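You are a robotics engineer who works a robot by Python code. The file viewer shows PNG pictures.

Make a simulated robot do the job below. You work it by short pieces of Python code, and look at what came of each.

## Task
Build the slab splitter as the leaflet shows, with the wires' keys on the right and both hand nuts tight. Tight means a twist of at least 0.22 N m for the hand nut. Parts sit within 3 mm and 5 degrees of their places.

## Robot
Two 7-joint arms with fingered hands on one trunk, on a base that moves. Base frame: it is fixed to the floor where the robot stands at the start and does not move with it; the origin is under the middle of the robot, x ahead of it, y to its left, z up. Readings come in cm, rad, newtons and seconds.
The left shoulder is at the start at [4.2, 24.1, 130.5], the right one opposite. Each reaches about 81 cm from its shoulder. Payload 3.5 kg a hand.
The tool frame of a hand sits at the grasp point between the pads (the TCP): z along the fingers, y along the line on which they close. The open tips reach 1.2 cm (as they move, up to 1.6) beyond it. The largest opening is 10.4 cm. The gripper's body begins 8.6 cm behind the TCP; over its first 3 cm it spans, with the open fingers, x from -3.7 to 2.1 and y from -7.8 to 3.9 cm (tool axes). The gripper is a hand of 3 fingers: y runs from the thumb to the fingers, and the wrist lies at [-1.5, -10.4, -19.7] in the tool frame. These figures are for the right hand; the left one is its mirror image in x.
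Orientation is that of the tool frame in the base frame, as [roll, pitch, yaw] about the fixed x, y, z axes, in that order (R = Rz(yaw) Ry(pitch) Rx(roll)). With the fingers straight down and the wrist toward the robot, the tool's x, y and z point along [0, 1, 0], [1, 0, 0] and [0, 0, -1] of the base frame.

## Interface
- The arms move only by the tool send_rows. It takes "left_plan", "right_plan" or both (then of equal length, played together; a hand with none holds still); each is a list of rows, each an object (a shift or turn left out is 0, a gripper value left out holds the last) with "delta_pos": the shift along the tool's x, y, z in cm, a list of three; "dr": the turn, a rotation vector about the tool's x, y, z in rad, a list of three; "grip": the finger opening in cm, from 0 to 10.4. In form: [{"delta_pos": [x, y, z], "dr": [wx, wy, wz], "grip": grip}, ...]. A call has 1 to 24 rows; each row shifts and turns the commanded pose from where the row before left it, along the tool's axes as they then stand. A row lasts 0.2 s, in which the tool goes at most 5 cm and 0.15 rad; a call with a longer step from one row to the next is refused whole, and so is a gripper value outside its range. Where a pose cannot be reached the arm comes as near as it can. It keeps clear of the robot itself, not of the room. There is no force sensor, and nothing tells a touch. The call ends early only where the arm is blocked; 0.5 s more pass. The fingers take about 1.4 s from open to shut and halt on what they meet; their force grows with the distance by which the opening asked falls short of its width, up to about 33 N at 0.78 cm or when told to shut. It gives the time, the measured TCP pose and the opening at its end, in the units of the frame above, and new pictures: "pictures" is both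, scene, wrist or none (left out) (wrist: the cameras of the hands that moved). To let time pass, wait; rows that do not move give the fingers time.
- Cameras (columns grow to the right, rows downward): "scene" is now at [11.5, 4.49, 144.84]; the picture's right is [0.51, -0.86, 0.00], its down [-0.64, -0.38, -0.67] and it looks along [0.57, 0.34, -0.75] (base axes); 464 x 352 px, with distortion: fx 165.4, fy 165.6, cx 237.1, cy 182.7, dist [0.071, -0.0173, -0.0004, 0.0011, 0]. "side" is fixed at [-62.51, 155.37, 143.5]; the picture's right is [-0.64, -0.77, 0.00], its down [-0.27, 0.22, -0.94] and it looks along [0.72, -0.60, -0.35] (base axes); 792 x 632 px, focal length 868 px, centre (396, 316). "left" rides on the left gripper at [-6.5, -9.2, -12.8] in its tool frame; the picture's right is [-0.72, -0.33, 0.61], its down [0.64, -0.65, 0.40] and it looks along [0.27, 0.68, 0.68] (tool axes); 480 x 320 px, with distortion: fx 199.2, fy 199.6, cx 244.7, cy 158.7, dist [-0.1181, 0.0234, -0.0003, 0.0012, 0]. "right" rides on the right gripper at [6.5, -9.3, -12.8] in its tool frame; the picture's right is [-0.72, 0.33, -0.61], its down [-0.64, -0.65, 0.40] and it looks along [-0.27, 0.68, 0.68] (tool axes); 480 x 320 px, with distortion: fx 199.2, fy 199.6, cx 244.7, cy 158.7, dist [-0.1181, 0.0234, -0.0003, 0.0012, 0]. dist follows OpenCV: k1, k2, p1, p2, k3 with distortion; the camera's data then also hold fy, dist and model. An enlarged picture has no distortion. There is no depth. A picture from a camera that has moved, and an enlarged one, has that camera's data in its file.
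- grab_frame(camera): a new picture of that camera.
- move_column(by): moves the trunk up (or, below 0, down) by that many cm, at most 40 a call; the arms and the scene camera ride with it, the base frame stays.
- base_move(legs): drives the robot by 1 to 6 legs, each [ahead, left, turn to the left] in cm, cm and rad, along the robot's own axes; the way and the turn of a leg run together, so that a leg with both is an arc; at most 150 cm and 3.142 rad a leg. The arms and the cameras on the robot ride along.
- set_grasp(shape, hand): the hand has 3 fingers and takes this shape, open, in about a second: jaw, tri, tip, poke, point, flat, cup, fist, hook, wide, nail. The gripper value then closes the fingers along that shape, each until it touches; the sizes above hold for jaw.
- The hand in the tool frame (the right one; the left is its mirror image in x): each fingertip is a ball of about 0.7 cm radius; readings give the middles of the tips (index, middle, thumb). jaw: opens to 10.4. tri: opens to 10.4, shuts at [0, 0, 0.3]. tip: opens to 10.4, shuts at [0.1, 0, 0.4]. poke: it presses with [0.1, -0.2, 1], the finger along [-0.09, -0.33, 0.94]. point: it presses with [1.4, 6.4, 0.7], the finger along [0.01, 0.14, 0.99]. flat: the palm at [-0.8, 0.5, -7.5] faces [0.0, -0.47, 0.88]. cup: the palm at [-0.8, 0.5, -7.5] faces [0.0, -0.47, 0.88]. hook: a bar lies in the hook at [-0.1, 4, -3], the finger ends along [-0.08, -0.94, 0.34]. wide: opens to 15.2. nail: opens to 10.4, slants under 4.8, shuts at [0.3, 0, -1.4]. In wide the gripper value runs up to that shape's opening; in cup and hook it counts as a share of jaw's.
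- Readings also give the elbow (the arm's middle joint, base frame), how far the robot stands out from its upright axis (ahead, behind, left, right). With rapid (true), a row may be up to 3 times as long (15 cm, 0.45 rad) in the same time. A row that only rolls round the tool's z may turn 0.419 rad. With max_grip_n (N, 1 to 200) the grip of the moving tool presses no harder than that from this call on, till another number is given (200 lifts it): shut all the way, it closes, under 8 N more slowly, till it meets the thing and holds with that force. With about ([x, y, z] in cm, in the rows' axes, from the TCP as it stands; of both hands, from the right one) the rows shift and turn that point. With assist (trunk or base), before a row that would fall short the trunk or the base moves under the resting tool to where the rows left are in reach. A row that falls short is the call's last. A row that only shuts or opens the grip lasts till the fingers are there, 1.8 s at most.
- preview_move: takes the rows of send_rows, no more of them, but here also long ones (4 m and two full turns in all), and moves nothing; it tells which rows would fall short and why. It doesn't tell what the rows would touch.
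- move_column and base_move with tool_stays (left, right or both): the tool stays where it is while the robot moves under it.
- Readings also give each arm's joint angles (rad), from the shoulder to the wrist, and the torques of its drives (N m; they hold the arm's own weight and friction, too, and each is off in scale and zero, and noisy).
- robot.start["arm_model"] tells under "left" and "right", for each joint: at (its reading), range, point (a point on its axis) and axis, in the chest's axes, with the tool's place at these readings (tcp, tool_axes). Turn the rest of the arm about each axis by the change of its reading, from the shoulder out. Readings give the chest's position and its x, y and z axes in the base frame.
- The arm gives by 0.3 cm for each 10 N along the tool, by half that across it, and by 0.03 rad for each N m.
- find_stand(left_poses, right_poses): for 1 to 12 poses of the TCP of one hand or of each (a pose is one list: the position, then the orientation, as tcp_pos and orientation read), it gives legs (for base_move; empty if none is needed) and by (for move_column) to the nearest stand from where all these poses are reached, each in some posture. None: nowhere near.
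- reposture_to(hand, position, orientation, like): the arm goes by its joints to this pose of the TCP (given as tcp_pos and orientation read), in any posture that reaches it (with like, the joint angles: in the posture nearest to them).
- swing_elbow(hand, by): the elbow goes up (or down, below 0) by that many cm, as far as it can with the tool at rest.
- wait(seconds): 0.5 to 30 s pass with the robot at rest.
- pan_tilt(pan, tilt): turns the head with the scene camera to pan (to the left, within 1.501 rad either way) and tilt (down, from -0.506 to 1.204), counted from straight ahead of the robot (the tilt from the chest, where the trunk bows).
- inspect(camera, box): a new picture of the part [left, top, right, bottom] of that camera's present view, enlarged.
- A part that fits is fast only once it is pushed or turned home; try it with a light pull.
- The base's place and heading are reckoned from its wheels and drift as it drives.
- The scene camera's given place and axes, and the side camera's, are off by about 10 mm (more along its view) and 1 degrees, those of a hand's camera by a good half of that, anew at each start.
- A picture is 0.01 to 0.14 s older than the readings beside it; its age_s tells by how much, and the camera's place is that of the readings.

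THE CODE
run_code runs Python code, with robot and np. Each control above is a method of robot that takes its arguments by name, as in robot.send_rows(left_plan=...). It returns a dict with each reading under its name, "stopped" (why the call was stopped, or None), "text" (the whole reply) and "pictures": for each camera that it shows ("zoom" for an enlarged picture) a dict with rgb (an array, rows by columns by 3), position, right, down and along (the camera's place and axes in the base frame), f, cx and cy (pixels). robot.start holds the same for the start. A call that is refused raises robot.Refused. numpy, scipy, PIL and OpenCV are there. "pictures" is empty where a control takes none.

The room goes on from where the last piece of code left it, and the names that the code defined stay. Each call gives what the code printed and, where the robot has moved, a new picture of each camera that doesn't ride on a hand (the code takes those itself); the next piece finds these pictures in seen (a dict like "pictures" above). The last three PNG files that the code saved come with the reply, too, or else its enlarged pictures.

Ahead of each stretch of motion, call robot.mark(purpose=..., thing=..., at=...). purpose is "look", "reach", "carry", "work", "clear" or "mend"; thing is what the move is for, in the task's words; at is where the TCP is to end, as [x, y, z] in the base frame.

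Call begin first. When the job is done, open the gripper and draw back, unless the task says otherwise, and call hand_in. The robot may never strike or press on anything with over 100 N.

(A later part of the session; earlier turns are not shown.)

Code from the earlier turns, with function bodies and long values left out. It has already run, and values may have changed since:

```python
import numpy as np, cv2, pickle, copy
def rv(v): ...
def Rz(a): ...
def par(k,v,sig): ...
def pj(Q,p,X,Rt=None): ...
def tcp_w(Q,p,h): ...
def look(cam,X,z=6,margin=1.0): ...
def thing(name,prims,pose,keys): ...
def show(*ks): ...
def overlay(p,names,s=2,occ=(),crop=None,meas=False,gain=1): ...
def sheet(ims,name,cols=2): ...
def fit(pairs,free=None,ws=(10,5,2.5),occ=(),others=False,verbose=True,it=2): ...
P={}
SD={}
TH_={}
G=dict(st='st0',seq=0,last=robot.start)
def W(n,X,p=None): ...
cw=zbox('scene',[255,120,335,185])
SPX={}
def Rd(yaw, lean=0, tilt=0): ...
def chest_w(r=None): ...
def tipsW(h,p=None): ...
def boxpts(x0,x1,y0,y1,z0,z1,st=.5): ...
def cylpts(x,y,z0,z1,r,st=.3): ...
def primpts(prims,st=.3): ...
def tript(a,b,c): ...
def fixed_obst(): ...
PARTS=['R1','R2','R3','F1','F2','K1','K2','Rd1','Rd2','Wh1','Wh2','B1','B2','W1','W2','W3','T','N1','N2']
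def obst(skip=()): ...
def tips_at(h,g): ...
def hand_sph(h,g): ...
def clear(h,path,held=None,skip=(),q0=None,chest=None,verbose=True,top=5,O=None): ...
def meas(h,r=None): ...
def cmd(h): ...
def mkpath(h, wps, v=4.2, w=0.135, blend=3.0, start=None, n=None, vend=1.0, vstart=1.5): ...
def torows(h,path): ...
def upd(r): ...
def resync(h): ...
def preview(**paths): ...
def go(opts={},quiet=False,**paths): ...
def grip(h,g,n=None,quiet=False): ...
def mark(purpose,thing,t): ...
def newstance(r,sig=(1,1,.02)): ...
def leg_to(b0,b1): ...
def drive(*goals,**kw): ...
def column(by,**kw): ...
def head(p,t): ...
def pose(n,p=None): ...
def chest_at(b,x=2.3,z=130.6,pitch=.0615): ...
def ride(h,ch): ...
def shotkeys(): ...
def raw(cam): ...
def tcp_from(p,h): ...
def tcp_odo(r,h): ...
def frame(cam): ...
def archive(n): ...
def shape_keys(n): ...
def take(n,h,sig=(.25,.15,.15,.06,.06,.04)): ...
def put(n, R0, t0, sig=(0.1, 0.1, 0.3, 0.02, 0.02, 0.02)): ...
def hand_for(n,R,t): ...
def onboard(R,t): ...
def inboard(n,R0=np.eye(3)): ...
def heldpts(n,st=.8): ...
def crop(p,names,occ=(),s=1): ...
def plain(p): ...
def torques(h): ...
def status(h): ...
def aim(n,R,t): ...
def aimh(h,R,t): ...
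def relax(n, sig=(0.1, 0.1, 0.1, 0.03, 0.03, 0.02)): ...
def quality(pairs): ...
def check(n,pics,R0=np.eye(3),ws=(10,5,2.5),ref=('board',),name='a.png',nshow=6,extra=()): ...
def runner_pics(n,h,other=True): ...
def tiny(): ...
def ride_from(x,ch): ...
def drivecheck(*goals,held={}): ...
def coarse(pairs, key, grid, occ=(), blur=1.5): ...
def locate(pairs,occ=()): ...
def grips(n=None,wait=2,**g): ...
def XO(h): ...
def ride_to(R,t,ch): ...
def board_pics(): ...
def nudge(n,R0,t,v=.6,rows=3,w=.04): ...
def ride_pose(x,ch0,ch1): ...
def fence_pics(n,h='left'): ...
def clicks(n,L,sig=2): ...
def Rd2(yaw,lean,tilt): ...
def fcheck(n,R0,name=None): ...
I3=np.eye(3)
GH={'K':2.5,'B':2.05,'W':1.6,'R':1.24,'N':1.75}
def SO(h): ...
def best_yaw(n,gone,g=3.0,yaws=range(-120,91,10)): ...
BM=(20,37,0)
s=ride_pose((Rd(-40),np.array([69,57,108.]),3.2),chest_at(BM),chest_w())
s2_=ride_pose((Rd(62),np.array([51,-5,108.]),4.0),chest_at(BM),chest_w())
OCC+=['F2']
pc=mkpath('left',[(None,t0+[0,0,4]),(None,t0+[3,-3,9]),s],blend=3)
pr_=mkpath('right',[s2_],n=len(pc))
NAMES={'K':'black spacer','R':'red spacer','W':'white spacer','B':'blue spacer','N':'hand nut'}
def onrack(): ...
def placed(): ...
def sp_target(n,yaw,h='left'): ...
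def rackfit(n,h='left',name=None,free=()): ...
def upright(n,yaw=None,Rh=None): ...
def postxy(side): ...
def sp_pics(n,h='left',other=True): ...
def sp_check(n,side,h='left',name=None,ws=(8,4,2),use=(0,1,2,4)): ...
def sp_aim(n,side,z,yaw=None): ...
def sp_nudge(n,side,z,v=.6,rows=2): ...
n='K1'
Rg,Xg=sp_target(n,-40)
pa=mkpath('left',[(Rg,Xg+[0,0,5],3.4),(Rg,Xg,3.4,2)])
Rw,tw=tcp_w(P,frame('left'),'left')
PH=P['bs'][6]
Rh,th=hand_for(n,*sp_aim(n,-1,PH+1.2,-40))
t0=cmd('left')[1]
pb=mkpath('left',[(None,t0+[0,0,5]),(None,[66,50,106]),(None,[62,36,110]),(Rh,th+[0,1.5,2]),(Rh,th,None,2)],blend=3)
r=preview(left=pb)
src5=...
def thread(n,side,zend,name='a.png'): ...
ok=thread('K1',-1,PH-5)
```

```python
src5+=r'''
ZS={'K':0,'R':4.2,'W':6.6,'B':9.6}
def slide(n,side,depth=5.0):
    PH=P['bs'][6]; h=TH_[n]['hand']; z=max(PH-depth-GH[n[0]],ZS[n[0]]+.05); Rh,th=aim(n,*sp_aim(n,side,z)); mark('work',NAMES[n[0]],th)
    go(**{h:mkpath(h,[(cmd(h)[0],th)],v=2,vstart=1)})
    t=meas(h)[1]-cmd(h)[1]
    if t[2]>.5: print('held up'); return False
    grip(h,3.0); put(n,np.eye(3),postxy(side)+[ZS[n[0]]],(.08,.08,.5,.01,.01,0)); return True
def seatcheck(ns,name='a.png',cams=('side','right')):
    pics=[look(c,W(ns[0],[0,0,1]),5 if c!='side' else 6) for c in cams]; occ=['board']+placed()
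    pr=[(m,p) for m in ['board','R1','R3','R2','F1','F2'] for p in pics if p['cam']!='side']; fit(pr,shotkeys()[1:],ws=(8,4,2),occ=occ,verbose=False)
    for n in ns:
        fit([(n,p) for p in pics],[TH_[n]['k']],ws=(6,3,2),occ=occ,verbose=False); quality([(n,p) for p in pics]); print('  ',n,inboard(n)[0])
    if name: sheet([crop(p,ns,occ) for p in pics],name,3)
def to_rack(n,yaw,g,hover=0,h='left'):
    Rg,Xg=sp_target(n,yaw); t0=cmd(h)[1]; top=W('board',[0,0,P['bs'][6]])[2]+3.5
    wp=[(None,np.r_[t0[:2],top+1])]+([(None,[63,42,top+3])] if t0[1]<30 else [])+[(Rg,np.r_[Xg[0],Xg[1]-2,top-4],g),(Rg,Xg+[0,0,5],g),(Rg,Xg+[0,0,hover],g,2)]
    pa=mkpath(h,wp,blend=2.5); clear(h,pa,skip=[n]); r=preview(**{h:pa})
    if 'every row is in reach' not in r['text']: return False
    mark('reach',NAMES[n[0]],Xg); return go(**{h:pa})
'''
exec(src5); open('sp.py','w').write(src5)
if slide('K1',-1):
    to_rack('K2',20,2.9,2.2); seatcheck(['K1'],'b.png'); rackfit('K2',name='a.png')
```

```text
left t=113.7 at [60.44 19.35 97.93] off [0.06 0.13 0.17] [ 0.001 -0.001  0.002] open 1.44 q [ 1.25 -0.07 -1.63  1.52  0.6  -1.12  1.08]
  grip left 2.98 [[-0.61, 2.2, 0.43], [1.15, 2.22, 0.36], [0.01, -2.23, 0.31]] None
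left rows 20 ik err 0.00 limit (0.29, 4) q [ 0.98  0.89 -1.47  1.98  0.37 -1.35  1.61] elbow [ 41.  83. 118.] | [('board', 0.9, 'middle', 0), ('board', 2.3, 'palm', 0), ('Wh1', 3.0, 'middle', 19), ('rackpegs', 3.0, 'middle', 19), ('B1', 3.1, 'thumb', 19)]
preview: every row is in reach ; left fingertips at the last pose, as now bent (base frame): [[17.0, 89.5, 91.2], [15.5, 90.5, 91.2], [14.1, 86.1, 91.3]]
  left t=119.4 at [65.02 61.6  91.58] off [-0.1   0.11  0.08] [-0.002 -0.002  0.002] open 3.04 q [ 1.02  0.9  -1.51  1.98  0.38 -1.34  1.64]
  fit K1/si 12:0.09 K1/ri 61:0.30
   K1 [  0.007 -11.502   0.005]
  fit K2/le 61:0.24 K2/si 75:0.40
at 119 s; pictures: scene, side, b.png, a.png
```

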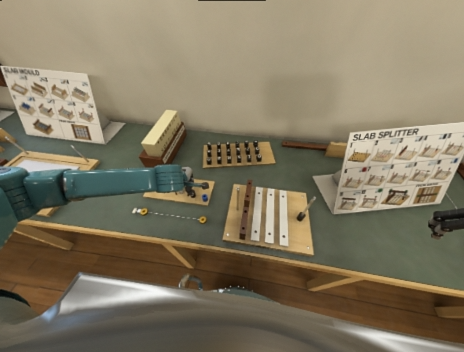

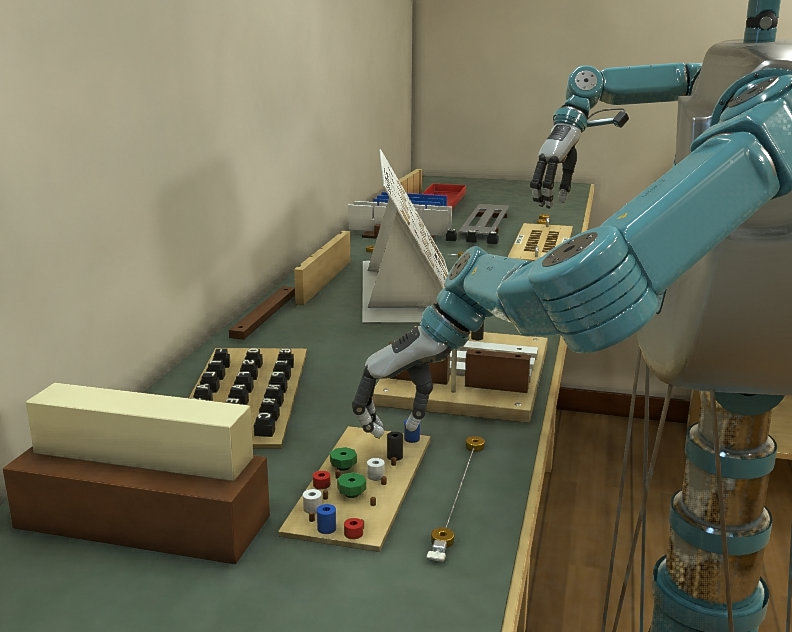

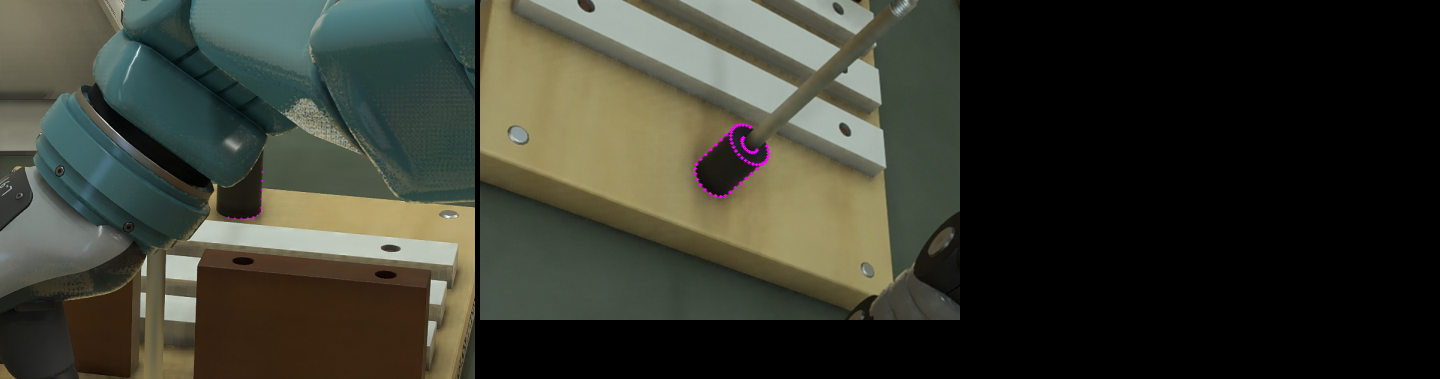

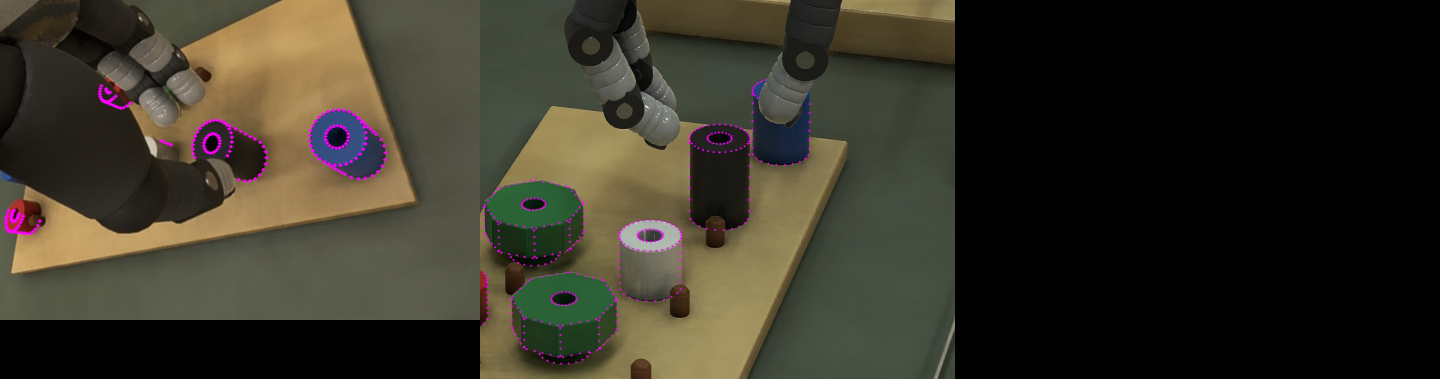

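```python
src5+=r'''
def pick(n,yaw,g,h='left',force=12):
    Rg,Xg=sp_target(n,yaw); Rh,th=aimh(h,Rg,Xg); mark('reach',NAMES[n[0]],Xg); go(**{h:mkpath(h,[(Rh,th,g)],v=1.2,n=2)})
    grips(force,wait=2,**{h:0}); take(n,h,(.2,.2,.2,.08,.08,1e-4))
def carry(n,side,yaw,h='left',above=1.0,name='b.png'):
    PH=P['bs'][6]; Rh,th=hand_for(n,*sp_aim(n,side,PH+above,yaw)); t0=cmd(h)[1]
    wp=[(None,t0+[0,0,5])]+([(Rh,[66,52,th[2]]),(Rh,[63,38,th[2]+3])] if side<0 else [(Rh,[65,52,th[2]+1])])+[(Rh,th+[0,1.5,2]),(Rh,th,None,2)]
    pb=mkpath(h,wp,blend=3); clear(h,pb,heldpts(n)); r=preview(**{h:pb})
    if 'every row is in reach' not in r['text']: return False
    mark('carry',NAMES[n[0]],th)
    if not go(**{h:pb}): return False
    t,tl=sp_check(n,side,h,name=name); return np.hypot(*t[:2])<.7 and np.hypot(*tl)<10
'''
exec(src5); open('sp.py','w').write(src5)
pick('K2',20,2.9)
if carry('K2',1,-30,name=None): print(thread('K2',1,PH-5))
```

```text
left t=120.4 at [65.04 61.4  89.13] off [ 0.02  0.11 -0.06] [ 0.004 -0.001  0.003] open 3.04 q [ 0.98  0.86 -1.52  1.93  0.34 -1.31  1.65]
  grip left 1.25 [[-0.63, 1.27, 0.44], [1.05, 1.38, 0.41], [-0.04, -1.49, 0.24]] None
left rows 13 ik err 0.00 limit (0.27, 4) q [ 1.33  0.63 -1.43  2.21  0.79 -1.35  1.05] elbow [ 49.  76. 123.] | [('rackpegs', 0.9, 'HELD', 0), ('board', 1.3, 'HELD', 12), ('rack', 1.5, 'HELD', 0), ('rackpegs', 1.9, 'middle', 0), ('table', 2.3, 'HELD', 0)]
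preview: every row is in reach ; left fingertips at the last pose, as now bent (base frame): [[24.4, 69.5, 105.9], [24.3, 71.2, 105.9], [21.6, 69.7, 106.0]]
  left t=124.9 at [ 60.77  42.61 106.3 ] off [0.21 0.27 0.02] [ 0.    -0.003  0.006] open 1.29 q [ 1.37  0.64 -1.48  2.21  0.8  -1.32  1.08]
  fit K2/le 44:0.24 K2/si 67:0.18 K2/ri 65:0.29 K2/le 43:0.21 board/le 84:0.11 board/ri 55:0.20 board/le 112:0.14
  K2 off the post [ 0.16  0.36 15.69] tilt [ 1.3 -0.5] k [-0.006 -0.062  0.079  0.025 -0.009 -0.   ] sd [0.009 0.014 0.016]
  fit K2/le 43:0.30 K2/si 67:0.28 K2/ri 65:0.36 K2/le 43:0.21 board/le 81:0.20 board/ri 45:0.18 board/le 123:0.16
  K2 off the post [-0.09 -0.   15.  ] tilt [0.2 0.3] k [ 0.006  0.006  0.006 -0.002  0.     0.   ] sd [0.009 0.014 0.016]
  fit K2/le 44:0.25 K2/si 65:0.27 K2/ri 65:0.41 K2/le 44:0.22 board/le 81:0.16 board/ri 46:0.19 board/le 115:0.15
  K2 off the post [-0.01 -0.09 14.25] tilt [0.2 0.1] k [ 0.017 -0.005 -0.008  0.008 -0.003 -0.   ] sd [0.009 0.014 0.016]
True
at 127 s; pictures: scene, side, a.png
```

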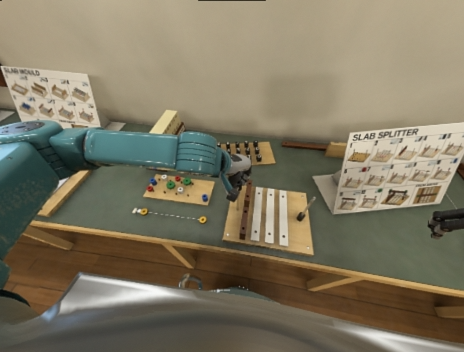

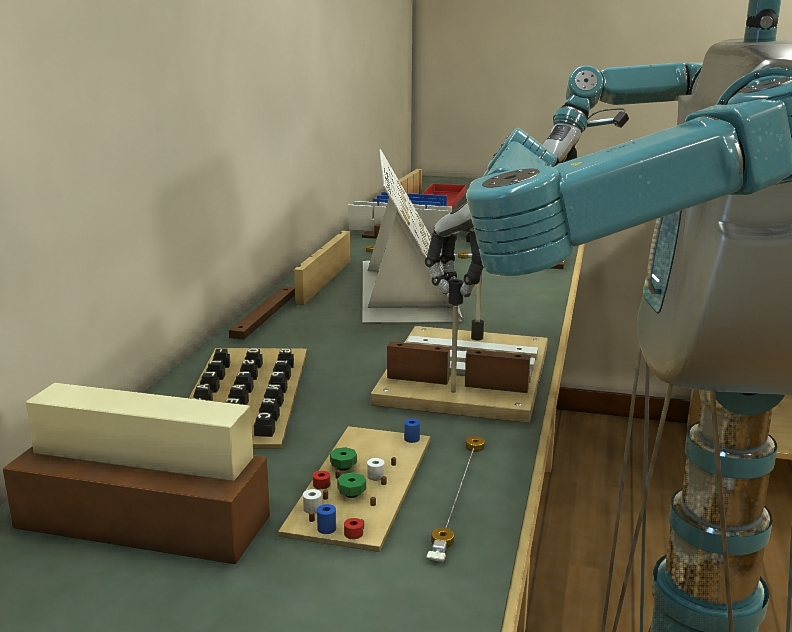

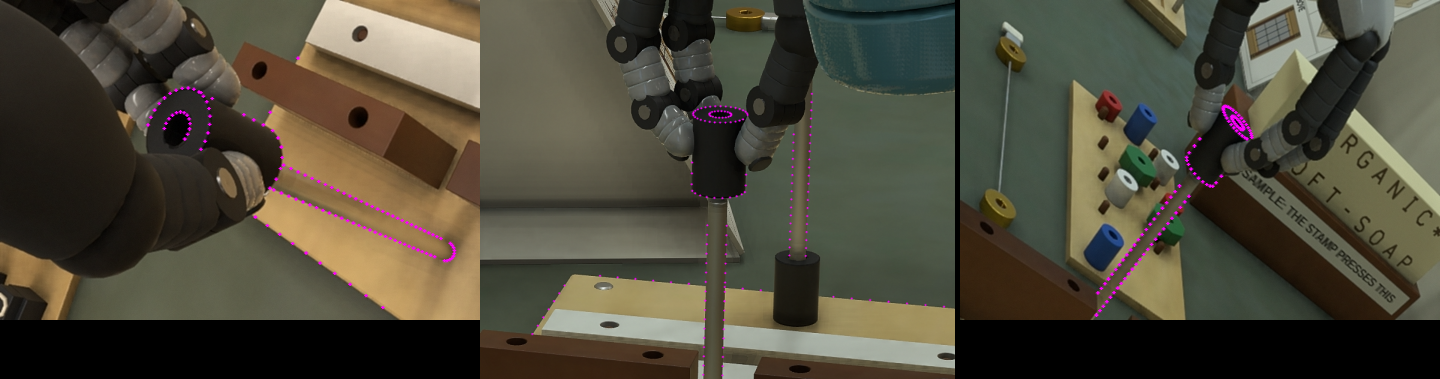

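```python
ok=slide('K2',1)
RO=np.array([.25,.1,0]); Xr=W('W1',[-11.5,0,0]); Rg=Rd(32); Xg=Xr+[0,0,1.15]-Rg@RO; t0=cmd('left')[1]
pa=mkpath('left',[(None,np.r_[t0[:2],107]),(Rd(10),[57,52,105],3.6),(Rg,Xg+[0,.5,8]),(Rg,Xg+[0,0,2.2],None,2)],blend=2.5); q=clear('left',pa+[(Rg,Xg,3.6)],skip=['W1']); r=preview(left=pa)
Xp=W('board',[0,11.5,PH+2]); clear('left',mkpath('left',[(None,Xg+[0,2,20]),(Rd(-58),[62,50,108]),(Rd(-148),Xp+[0,0,2]),(None,Xp-[0,0,6])],start=(Rg,Xg,2)),q0=q,skip=['W1'])
if ok and 'every row is in reach' in r['text']:
    mark('reach','first wire',Xg); go(left=pa); seatcheck(['K2'],None,('side','scene'))
    pics=[look('left',Xr+[0,0,.5],3),look('side',Xr),look('scene',W('W1',[0,0,0]),4),look('side',W('W1',[11.5,0,0]))]
    fit([('W1',p) for p in pics]+[('B1',pics[0])]+[('board',pics[0])],shotkeys()[1:]+['W1','ws'],ws=(8,4,2),occ=OCC,verbose=False); quality([('W1',p) for p in pics]); show('W1','ws',*shotkeys())
    sheet([crop(p,['W1']) for p in pics[:3]],'a.png',3)
```

```text
left t=128.0 at [60.36 42.21 97.85] off [-0.06  0.12  0.06] [-0.006 -0.     0.006] open 1.37 q [ 1.2   0.62 -1.6   2.14  0.52 -1.2   1.13]
  grip left 3.13 [[-0.61, 2.16, 0.4], [1.16, 2.24, 0.42], [0.03, -2.3, 0.35]] None
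left rows 16 ik err 0.00 limit (0.07, 4) q [ 0.85  0.67 -1.63  2.09  0.2  -1.74  2.04] elbow [ 42.  77. 113.] | [('table', 0.0, 'index', 15), ('board', 0.9, 'middle', 0), ('board', 2.2, 'palm', 0), ('rack', 2.2, 'index', 15), ('B1', 2.3, 'index', 15)]
preview: every row is in reach ; left fingertips at the last pose, as now bent (base frame): [[13.0, 78.6, 89.0], [11.4, 79.2, 89.0], [10.8, 74.7, 89.1]]
left rows 32 ik err 0.82 limit (0.02, 4) q [ 1.3   0.31 -1.44  1.26  1.91 -1.56 -1.67] elbow [ 52.  67. 121.] | [('board', 0.7, 'index', 31), ('table', 1.6, 'index', 0), ('board', 1.9, 'palm', 31), ('B1', 3.4, 'index', 0), ('rack', 3.6, 'index', 0)]
  left t=133.0 at [55.57 54.71 89.41] off [0.04 0.01 0.06] [ 0.002 -0.002 -0.001] open 3.61 q [ 0.96  0.68 -1.68  2.16  0.27 -1.77  2.09]
  fit K2/si 11:0.51 K2/sc 61:0.21
   K2 [ 0.053 11.481  0.016]
  fit W1/le 58:0.50 W1/si 102:0.24 W1/si 90:0.27
W1 [55.478 66.479  1.571] +- [0.004 0.017 0.   ]
ws [1.288 0.987 0.45  0.064] +- [0.004 0.012 0.006 0.004]
st6 [ 0.859 -0.21  -0.009] +- [0.115 0.125 0.003]
nscene65 [-0.007 -0.053 -0.007  0.002 -0.002 -0.   ] +- [0.056 0.057 0.053 0.001 0.001 0.001]
nleft65 [ 0.052  0.076  0.12   0.002 -0.001 -0.   ] +- [0.048 0.058 0.074 0.002 0.002 0.002]
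nright65 [0. 0. 0. 0. 0. 0.] +- None
at 133 s; pictures: scene, side, a.png
```

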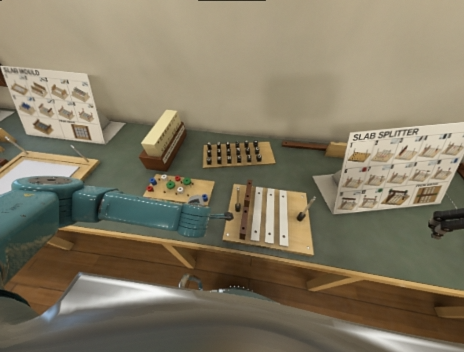

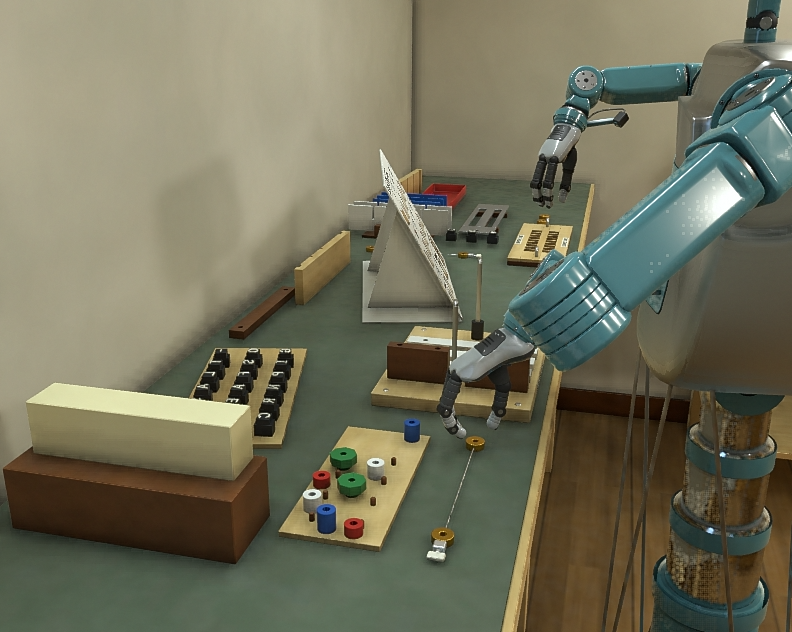

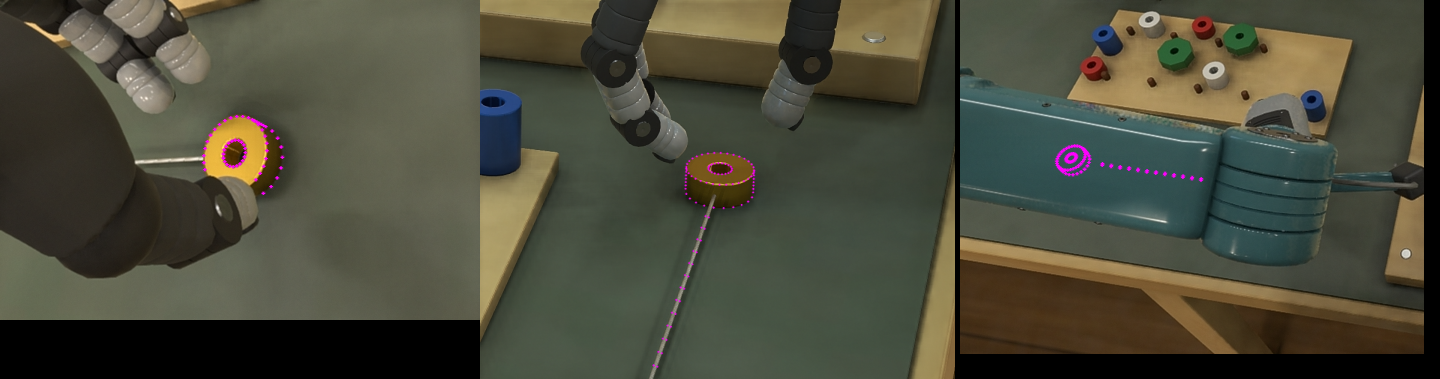

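```python
pl_=look('left',Xr+[0,0,.5],6); pk=look('side',W('W1',[13,0,0]))
a=cv2.resize(pics[1]['rgb'][220:380,300:520],None,fx=3,fy=3,interpolation=cv2.INTER_CUBIC); uv=pj(P,pk,W('W1',[13,0,.5]))[0].astype(int)
b=cv2.resize(pk['rgb'][uv[1]-120:uv[1]+120,uv[0]-150:uv[0]+150],None,fx=2,fy=2,interpolation=cv2.INTER_CUBIC)
sheet([overlay(pl_,['W1'],1.5,gain=1.2)[:,60:700],a,b],'a.png',2)
```

```text
at 133 s; pictures: a.png
```

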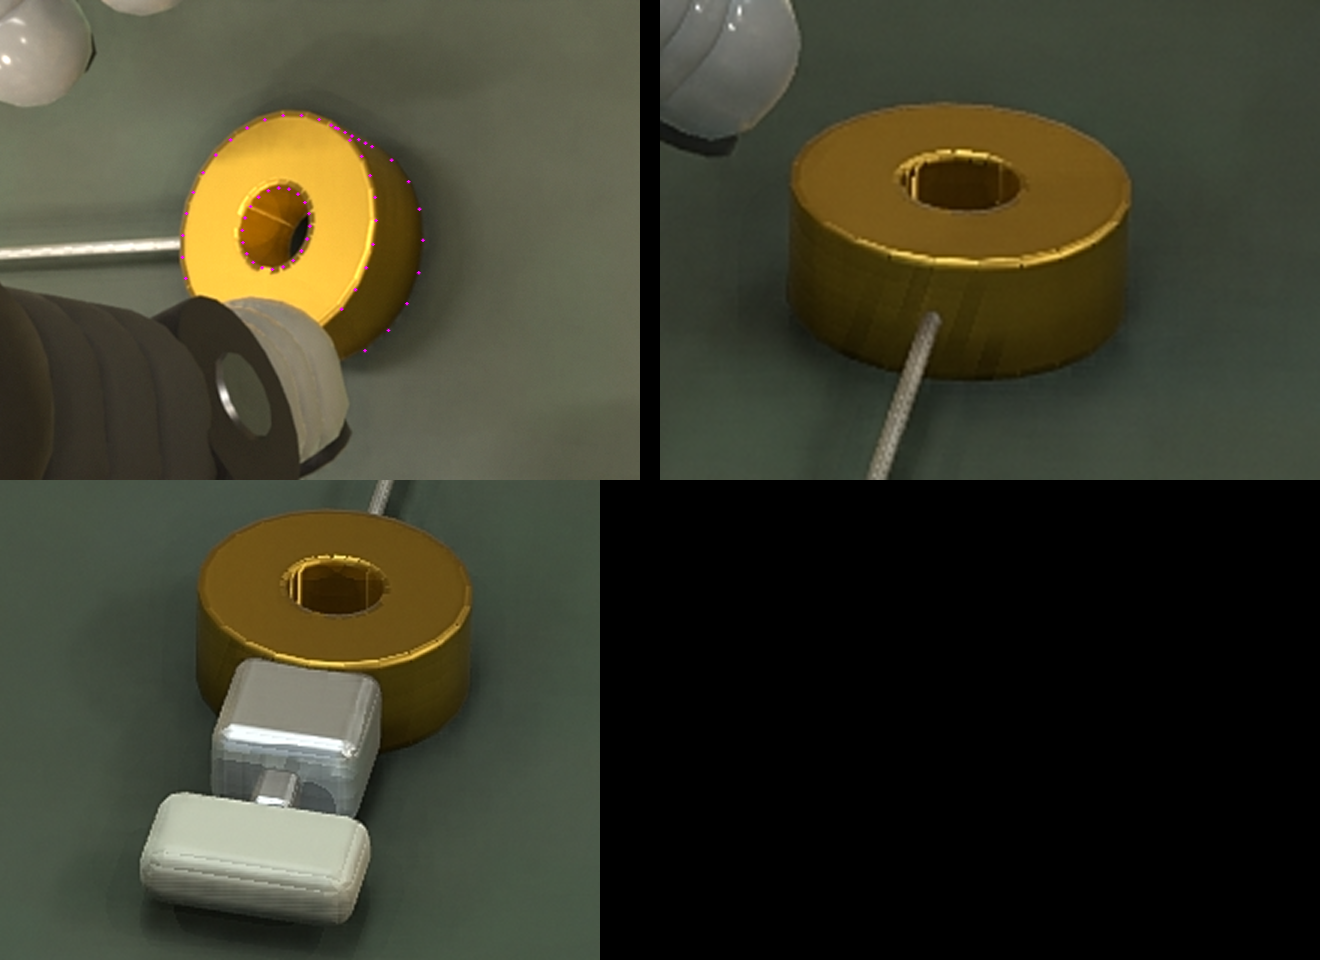

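```python
Xr=W('W1',[-11.5,0,0]); Xg=Xr+[0,0,1.13]-Rg@RO; Rh,th=aimh('left',Rg,Xg); mark('reach','first wire',Xg)
go(left=mkpath('left',[(Rh,th,3.3)],v=1,n=3)); grips(22,wait=3,left=0); take('W1','left',(.3,.3,.3,.15,.15,.15)); k=TH_['W1']['k']
def ringframe(n):
    # let the in-hand turns pivot about the held ring (the TCP is on it)
    return None
mark('carry','first wire',th+[0,0,1.5]); go(left=mkpath('left',[(None,th+[0,0,1.5])],v=.6,n=3)); print(G['last']['left_fingertips'])
pics=[look('left',W('W1',[-11.5,0,.5]),4),look('side',W('W1',[-9,0,0])),look('side',W('W1',[10,0,0])),look('right',W('W1',[0,0,0]),5)]
sheet([crop(p,['W1']) for p in pics[:3]],'a.png',3)
```

```text
left t=134.1 at [55.38 54.82 87.19] off [-0.05  0.22  0.26] [0.004 0.001 0.001] open 3.21 q [ 0.92  0.67 -1.7   2.09  0.23 -1.72  2.09]
  grip left 1.96 [[-0.58, 1.5, 0.43], [1.12, 1.43, 0.28], [-0.03, -1.71, 0.21]] None
  left t=136.5 at [55.55 54.79 88.51] off [0.12 0.18 0.08] [ 0.004  0.004 -0.003] open 1.74 q [ 0.93  0.68 -1.68  2.13  0.26 -1.75  2.08]
[[-0.51, 1.49, 0.3], [1.18, 1.49, 0.41], [0.13, -1.72, 0.15]]
at 136 s; pictures: scene, side, a.png
```

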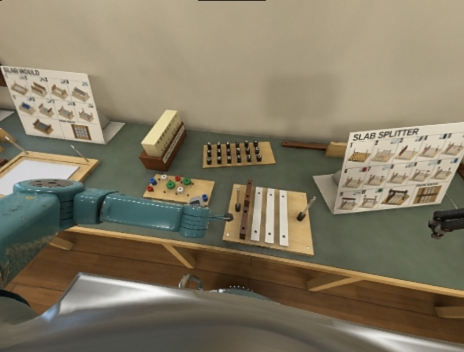

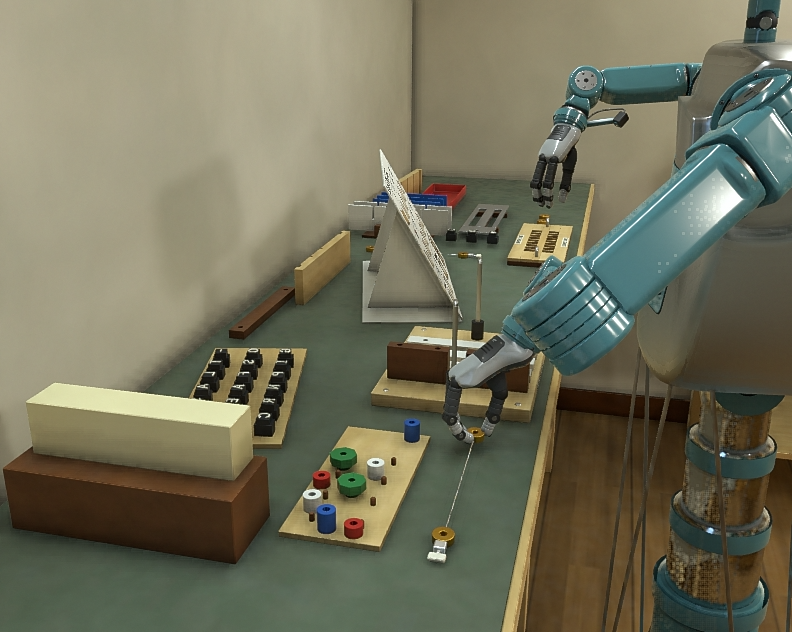

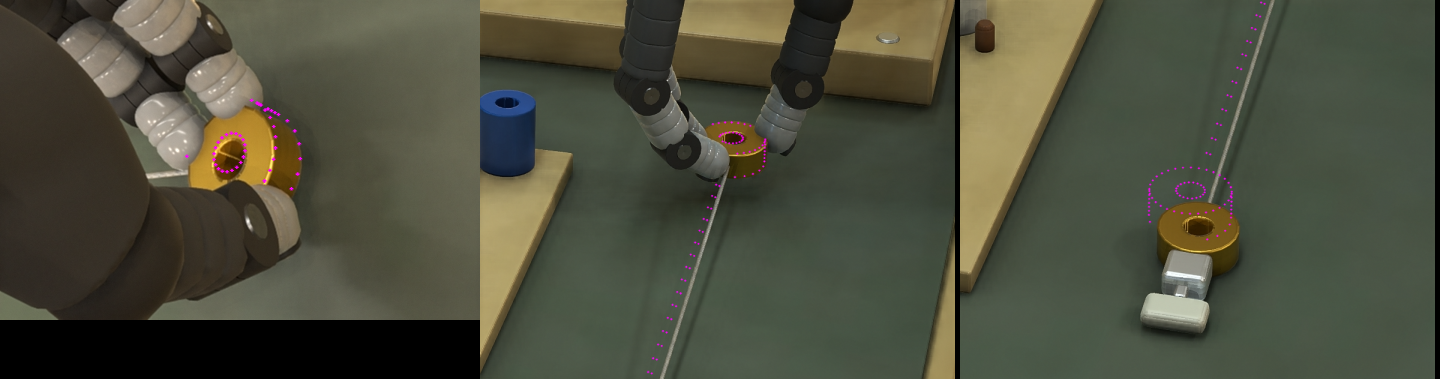

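```python
src5+=r'''
def wire_state(n):
    A,Bk=W(n,[-11.5,0,0]),W(n,[11.5,0,0]); R,t=pose(n); d=Bk-A; print('  %s plain'%n,A.round(2),'keyed',Bk.round(2),'pitch %.1f roll %.1f yaw %.1f'%(np.degrees(np.arcsin(d[2]/23)),np.degrees(np.arcsin(R[2,1])),np.degrees(np.arctan2(d[1],d[0]))),'k',P[TH_[n].get('k',n)]); return A,Bk
def wire_fit(n,pics,rng=.3,ref=(),ws=(8,4,2),name='a.png',nshow=3):
    k=TH_[n]['k']; own=[(n,p) for p in pics]; occ=['board']+placed()+[n]
    pr=[(m,p) for m in ref for p in pics if p['cam']!='side']
    if pr: fit(pr,shotkeys()[1:],ws=(8,4),occ=occ,verbose=False)
    if rng:
        for rg in (rng,rng/4,rng/12):
            if rg>.008: coarse(own,k,{3:(rg/2,13),4:(rg/2,13),5:(rg/3,11)},occ,blur=max(1,rg*12))
    fit(own+pr,[k]+(shotkeys()[1:] if pr else []),ws=ws,occ=occ,verbose=False); quality(own)
    if name: sheet([crop(p,[n],occ) for p in pics[:nshow]],name,3)
    return wire_state(n)
'''
exec(src5); open('sp.py','w').write(src5)
wire_fit('W1',pics[:3],.15,name=None)
go(left=mkpath('left',[(None,cmd('left')[1]+[0,0,3])],v=1,n=4)); print(G['last']['left_fingertips']); relax('W1',(.2,.2,.2,.15,.15,.1))
pics=[look('left',W('W1',[-11.5,0,.5]),4),look('side',W('W1',[-9,0,0])),look('side',W('W1',[10,0,-1.5]))]
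wire_fit('W1',pics,.28);
```

```text
fit W1/le 40:0.94 W1/si 79:0.26 W1/si 98:0.28
  W1 plain [55.55 54.92 87.31] keyed [55.45 77.88 86.04] pitch -3.2 roll -1.4 yaw 90.3 k [ 0.067 -0.096  0.003  0.006 -0.063 -0.007]
  left t=137.6 at [55.46 54.8  91.64] off [0.04 0.2  0.22] [ 0.004  0.003 -0.002] open 1.74 q [ 0.98  0.7  -1.65  2.21  0.32 -1.82  2.07]
[[-0.51, 1.49, 0.3], [1.18, 1.49, 0.41], [0.13, -1.72, 0.15]]
  fit W1/le 32:0.93 W1/si 64:0.82 W1/si 92:0.54
  W1 plain [55.56 54.88 90.38] keyed [55.43 77.57 86.59] pitch -9.5 roll -3.9 yaw 90.3 k [ 0.049  0.076  0.059  0.02  -0.118 -0.005]
at 138 s; pictures: scene, side, a.png
```

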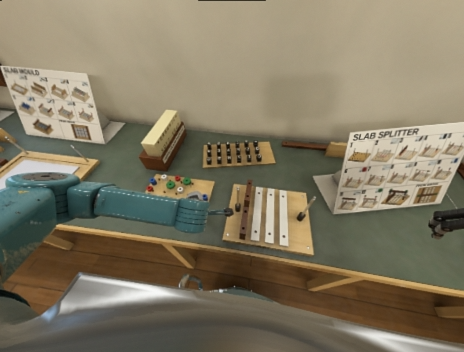

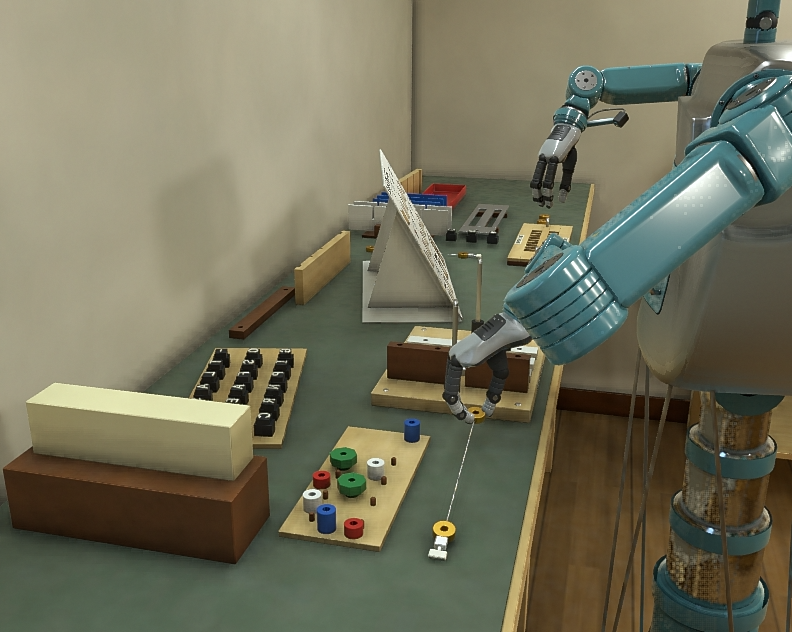

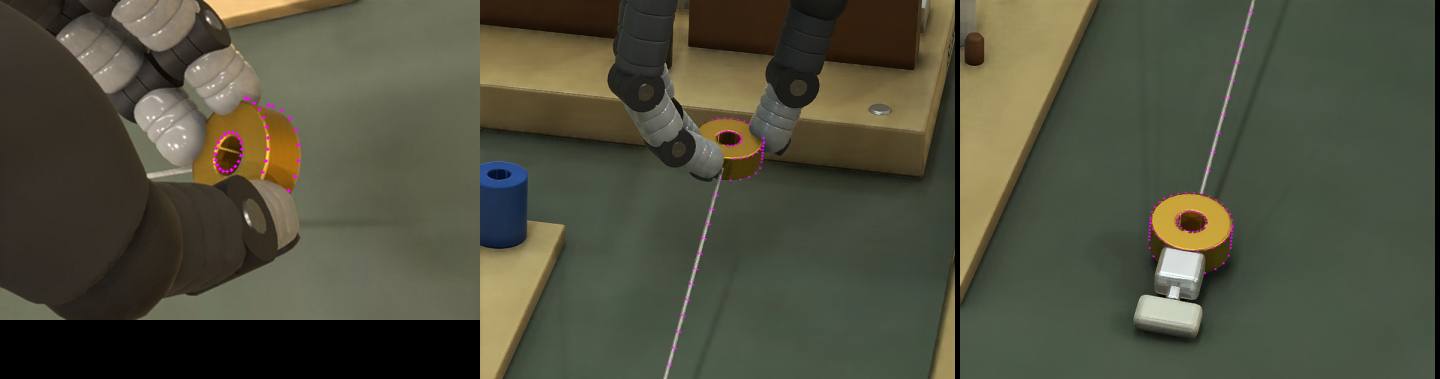

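```python
src5+=r'''
def lay(n,v):
    pr=TH_[n]['prims']; sk=shape_keys(n); archive(n); k='%s_t%d'%(n,len(TH_)); par(k,v,[1,1,.1])
    thing(n,pr,lambda Q,p:(Rz(Q[k][2]),np.array([Q[k][0],Q[k][1],Q['tab'][0]])),[k,'tab']+sk); TH_[n]['k']=k
'''
exec(src5); open('sp.py','w').write(src5)
for tz_ in (104.5,92.5):
    clear('left',[(Rd(-180),np.array([60.9,28,tz_]),0)],q0=[1.3,.3,-1.44,1.26,1.9,-1.56,-1.67])
t0=cmd('left')[1]; mark('mend','first wire',t0-[0,0,4.4])
go(left=mkpath('left',[(None,t0-[0,0,4.35])],v=1.5),quiet=True); grip('left',3.3); lay('W1',[55.5,66.45,np.pi/2])
Xw=W('W1',[3.0,0,0]); Rg=Rd(0); Xg=Xw+[0,0,1.08]-Rg@XO('left'); t0=cmd('left')[1]
pa=mkpath('left',[(None,t0+[0,0,3]),(Rg,Xg+[0,-1,3],1.6),(Rg,Xg+[0,0,1.5],1.6,2)],blend=1.5); clear('left',pa); mark('reach','first wire',Xg); go(left=pa)
pics=[look('left',W('W1',[-11.5,0,.5]),3),look('side',W('W1',[-9,0,0])),look('side',W('W1',[8,0,0])),look('left',W('W1',[11.5,0,.5]),3),look('left',W('B1',[0,0,1]),3)]
k=TH_['W1']['k']; own=[('W1',p) for p in pics[:4]]; coarse(own[1:3],k,{0:(.4,9),1:(.8,9),2:(.02,9)},blur=1)
fit(own[1:3],[k],ws=(6,3),verbose=False); fit(own+[('B1',pics[4])],[k]+shotkeys()[1:],ws=(10,5,2.5),verbose=False); quality(own); show(k,*shotkeys())
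sheet([crop(pics[i],['W1']) for i in(0,2,3)],'a.png',3)
```

```text
left rows 1 ik err 12.55 limit (0.02, 2) q [ 1.49 -0.38 -1.52  0.19  1.87 -1.95 -2.35] elbow [ 51.  47. 127.] | [('board', 6.6, 'middle', 0)]
left rows 1 ik err 16.80 limit (0.02, 2) q [ 1.27 -0.38 -1.58  0.06  1.75 -1.78 -2.49] elbow [ 49.  47. 121.] | [('R1', 2.0, 'middle', 0), ('R3', 2.0, 'index', 0), ('board', 3.2, 'index', 0), ('board', 4.8, 'palm', 0), ('R2', 5.0, 'index', 0)]
  grip left 3.65 [[-0.57, 2.84, 0.42], [1.11, 2.3, 0.43], [0.05, -2.5, 0.28]] None
left rows 8 ik err 0.00 limit (0.24, 4) q [ 0.7   1.32 -1.43  2.16  0.17 -0.84  1.42] elbow [ 30.  90. 123.] | [('W1', 0.7, 'index', 0), ('table', 1.3, 'middle', 0), ('rack', 3.1, 'index', 0), ('B1', 3.1, 'index', 0), ('rackpegs', 5.4, 'index', 7)]
  left t=142.1 at [55.46 69.4  88.66] off [-0.04  0.07  0.08] [0.002 0.002 0.004] open 1.55 q [ 1.02  1.32 -1.79  2.16  0.14 -0.83  1.53]
  fit W1/le 84:0.29 W1/si 25:0.16 W1/si 90:0.38 W1/le 68:0.26
W1_t59 [55.391 66.448  1.573] +- [0.003 0.007 0.   ]
st6 [ 0.859 -0.21  -0.009] +- [0.115 0.125 0.003]
nscene72 [0. 0. 0. 0. 0. 0.] +- None
nleft72 [0.219 0.118 0.033 0.002 0.001 0.   ] +- [0.023 0.037 0.023 0.001 0.002 0.001]
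nright72 [0. 0. 0. 0. 0. 0.] +- None
at 142 s; pictures: scene, side, a.png
```

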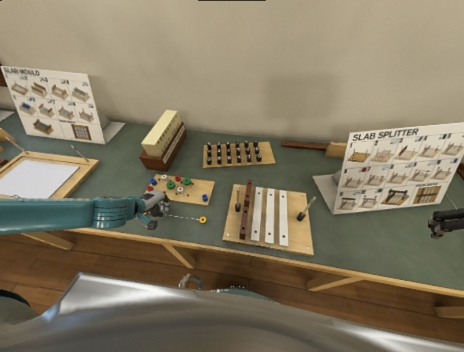

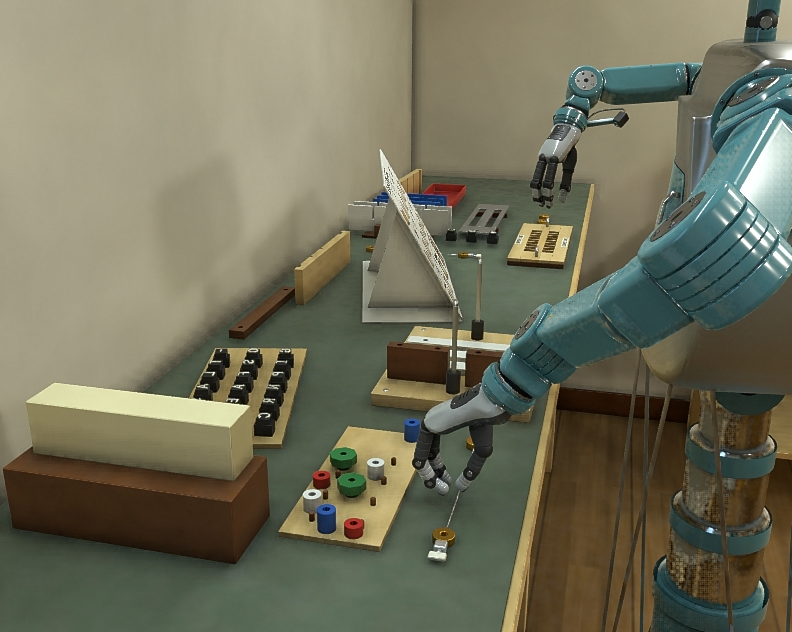

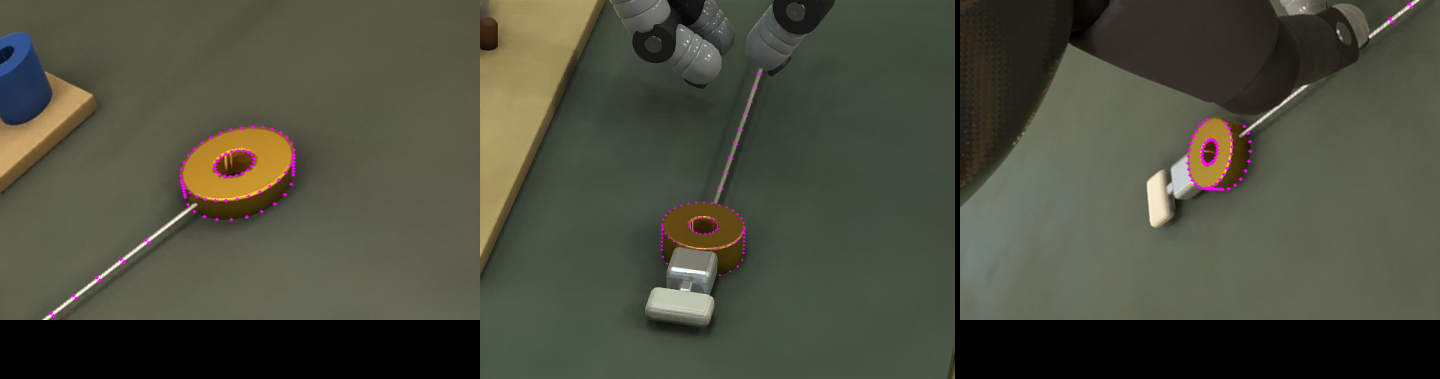

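```python
Xw=W('W1',[3.0,0,0]); Rg=Rd(np.degrees(P[k][2])-90); Xg=Xw+[0,0,1.08]-Rg@XO('left'); Rh,th=aimh('left',Rg,Xg)
go(left=mkpath('left',[(Rh,th,1.2)],v=.8,n=3)); grips(20,wait=3,left=0); take('W1','left',(.3,.2,.3,.4,.15,.1)); k=TH_['W1']['k']
mark('carry','first wire',th+[0,0,2.5]); go(left=mkpath('left',[(None,th+[0,0,2.5])],v=.8,n=4)); print(G['last']['left_fingertips'])
pics=[look('left',W('W1',[-11.5,0,.5]),2.5),look('side',W('W1',[8,0,0])),look('left',W('W1',[11.5,0,.5]),2.5),look('side',W('W1',[-9,0,0]))]
sheet([crop(p,['W1']) for p in pics[:3]],'a.png',3)
```

```text
left t=143.2 at [55.12 69.12 87.15] off [-0.1   0.01  0.19] [ 0.002 -0.     0.001] open 1.05 q [ 0.97  1.29 -1.79  2.12  0.07 -0.82  1.58]
  grip left 0.0 [[-0.63, 0.28, 0.41], [1.08, 0.32, 0.43], [-0.04, -0.76, 0.26]] None
  left t=145.6 at [55.18 69.26 89.61] off [-0.03  0.14  0.15] [ 0.003 -0.002  0.003] open 0.0 q [ 1.01  1.34 -1.77  2.2   0.15 -0.84  1.52]
[[-0.68, 0.03, 0.32], [1.22, 0.19, 0.33], [0.1, -0.32, 0.15]]
at 146 s; pictures: scene, side, a.png
```

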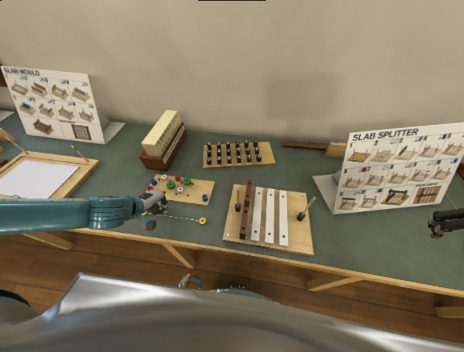

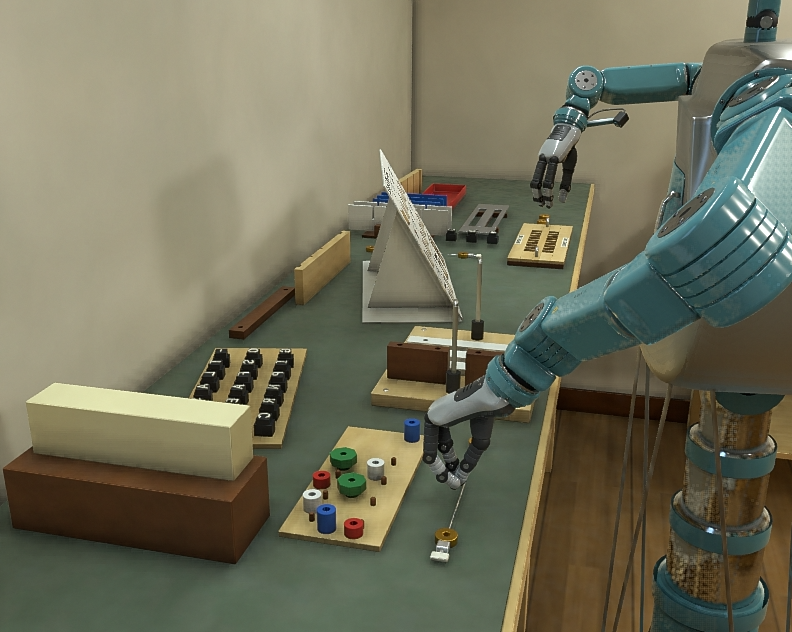

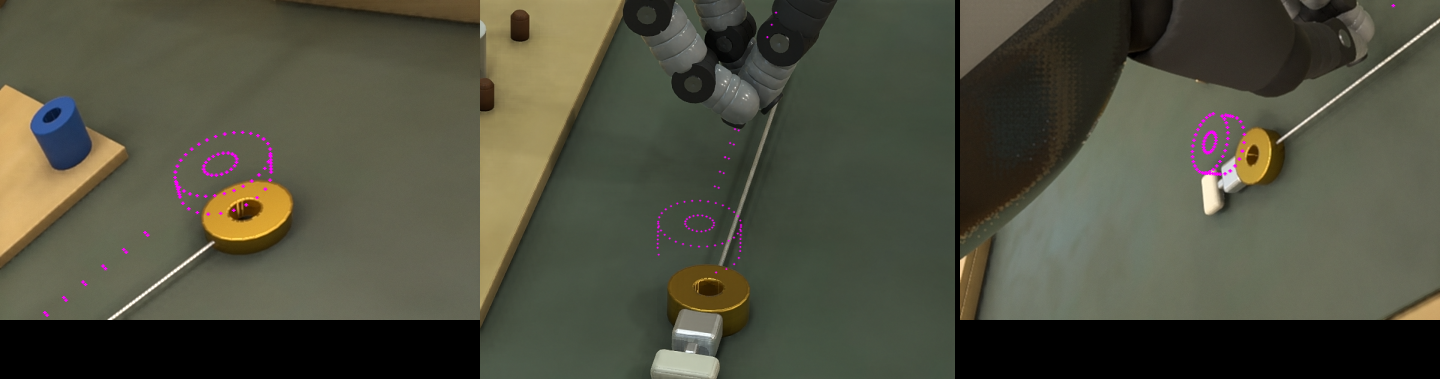

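```python
par('ks',[1.25,2.8,.65,3.4,4.5,1.0,.3],.4)
def wprims(Q):
    r,h,hr,wr=Q['ws']; x=Q['bs'][5]; b0,b1,bw,p0,p1,pw,ph=Q['ks']
    return [('cyl',-x,0,0,h,r,'tbs'),('cir',-x,0,h,hr),('cyl',x,0,0,h,r,'tbs'),('cir',x,0,h,hr),('rod',(-x+r+.5,0,h/2),(x-r-.5,0,h/2),wr),('box',x+b0,x+b1,-bw,bw,0,h,''),('box',x+p0,x+p1,-pw,pw,h/2-ph,h/2+ph,'')]
lay('W1',[55.1,66.45,np.pi/2]); k=TH_['W1']['k']
for n in('W1','W2','W3'): TH_[n]['prims']=wprims
pics=[look('left',W('W1',[-11.5,0,.5]),3),look('side',W('W1',[10,0,0])),look('left',W('W1',[13,0,.5]),4),look('side',W('W1',[-9,0,0]))]
own=[('W1',p) for p in pics]; coarse(own,k,{0:(.6,13),1:(.8,9),2:(.05,21)},blur=1)
fit(own+[('B1',pics[0])],[k]+shotkeys()[1:],ws=(8,4,2.5),verbose=False); quality(own); show(k)
R,t=pose('W1'); im=[]
for p in (pics[1],pics[2],pics[2]):
    pass
# top view of the key at the paddle's height, 1 cm grid
def topview(p,n,z,xr,yr,res=.02):
    R,t=pose(n); X,Y=np.meshgrid(np.arange(*xr,res),np.arange(*yr,res)); uv=pj(P,p,np.c_[X.ravel(),Y.ravel(),0*X.ravel()+z]@R.T+t).astype(np.float32)
    im=cv2.remap(p['rgb'],uv[:,0].reshape(X.shape),uv[:,1].reshape(X.shape),cv2.INTER_CUBIC)
    for g in np.arange(np.ceil(xr[0]),xr[1]): x=int((g-xr[0])/res); cv2.line(im,(x,0),(x,15),(255,255,0)); cv2.putText(im,'%g'%g,(x-8,28),0,.4,(255,255,0))
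    return im
sheet([topview(pics[1],'W1',.8,(9.5,17.5),(-2.5,2.5)),topview(pics[2],'W1',.8,(9.5,17.5),(-2.5,2.5)),topview(cw,'W2',.8,(9.5,17.5),(-2.5,2.5))],'a.png',3)
```

```text
fit W1/le 84:0.39 W1/si 73:1.04 W1/le 86:0.23 W1/si 7:1.70
W1_t61 [54.976 66.443  1.571] +- [0.009 0.008 0.001]
at 146 s; pictures: a.png
```

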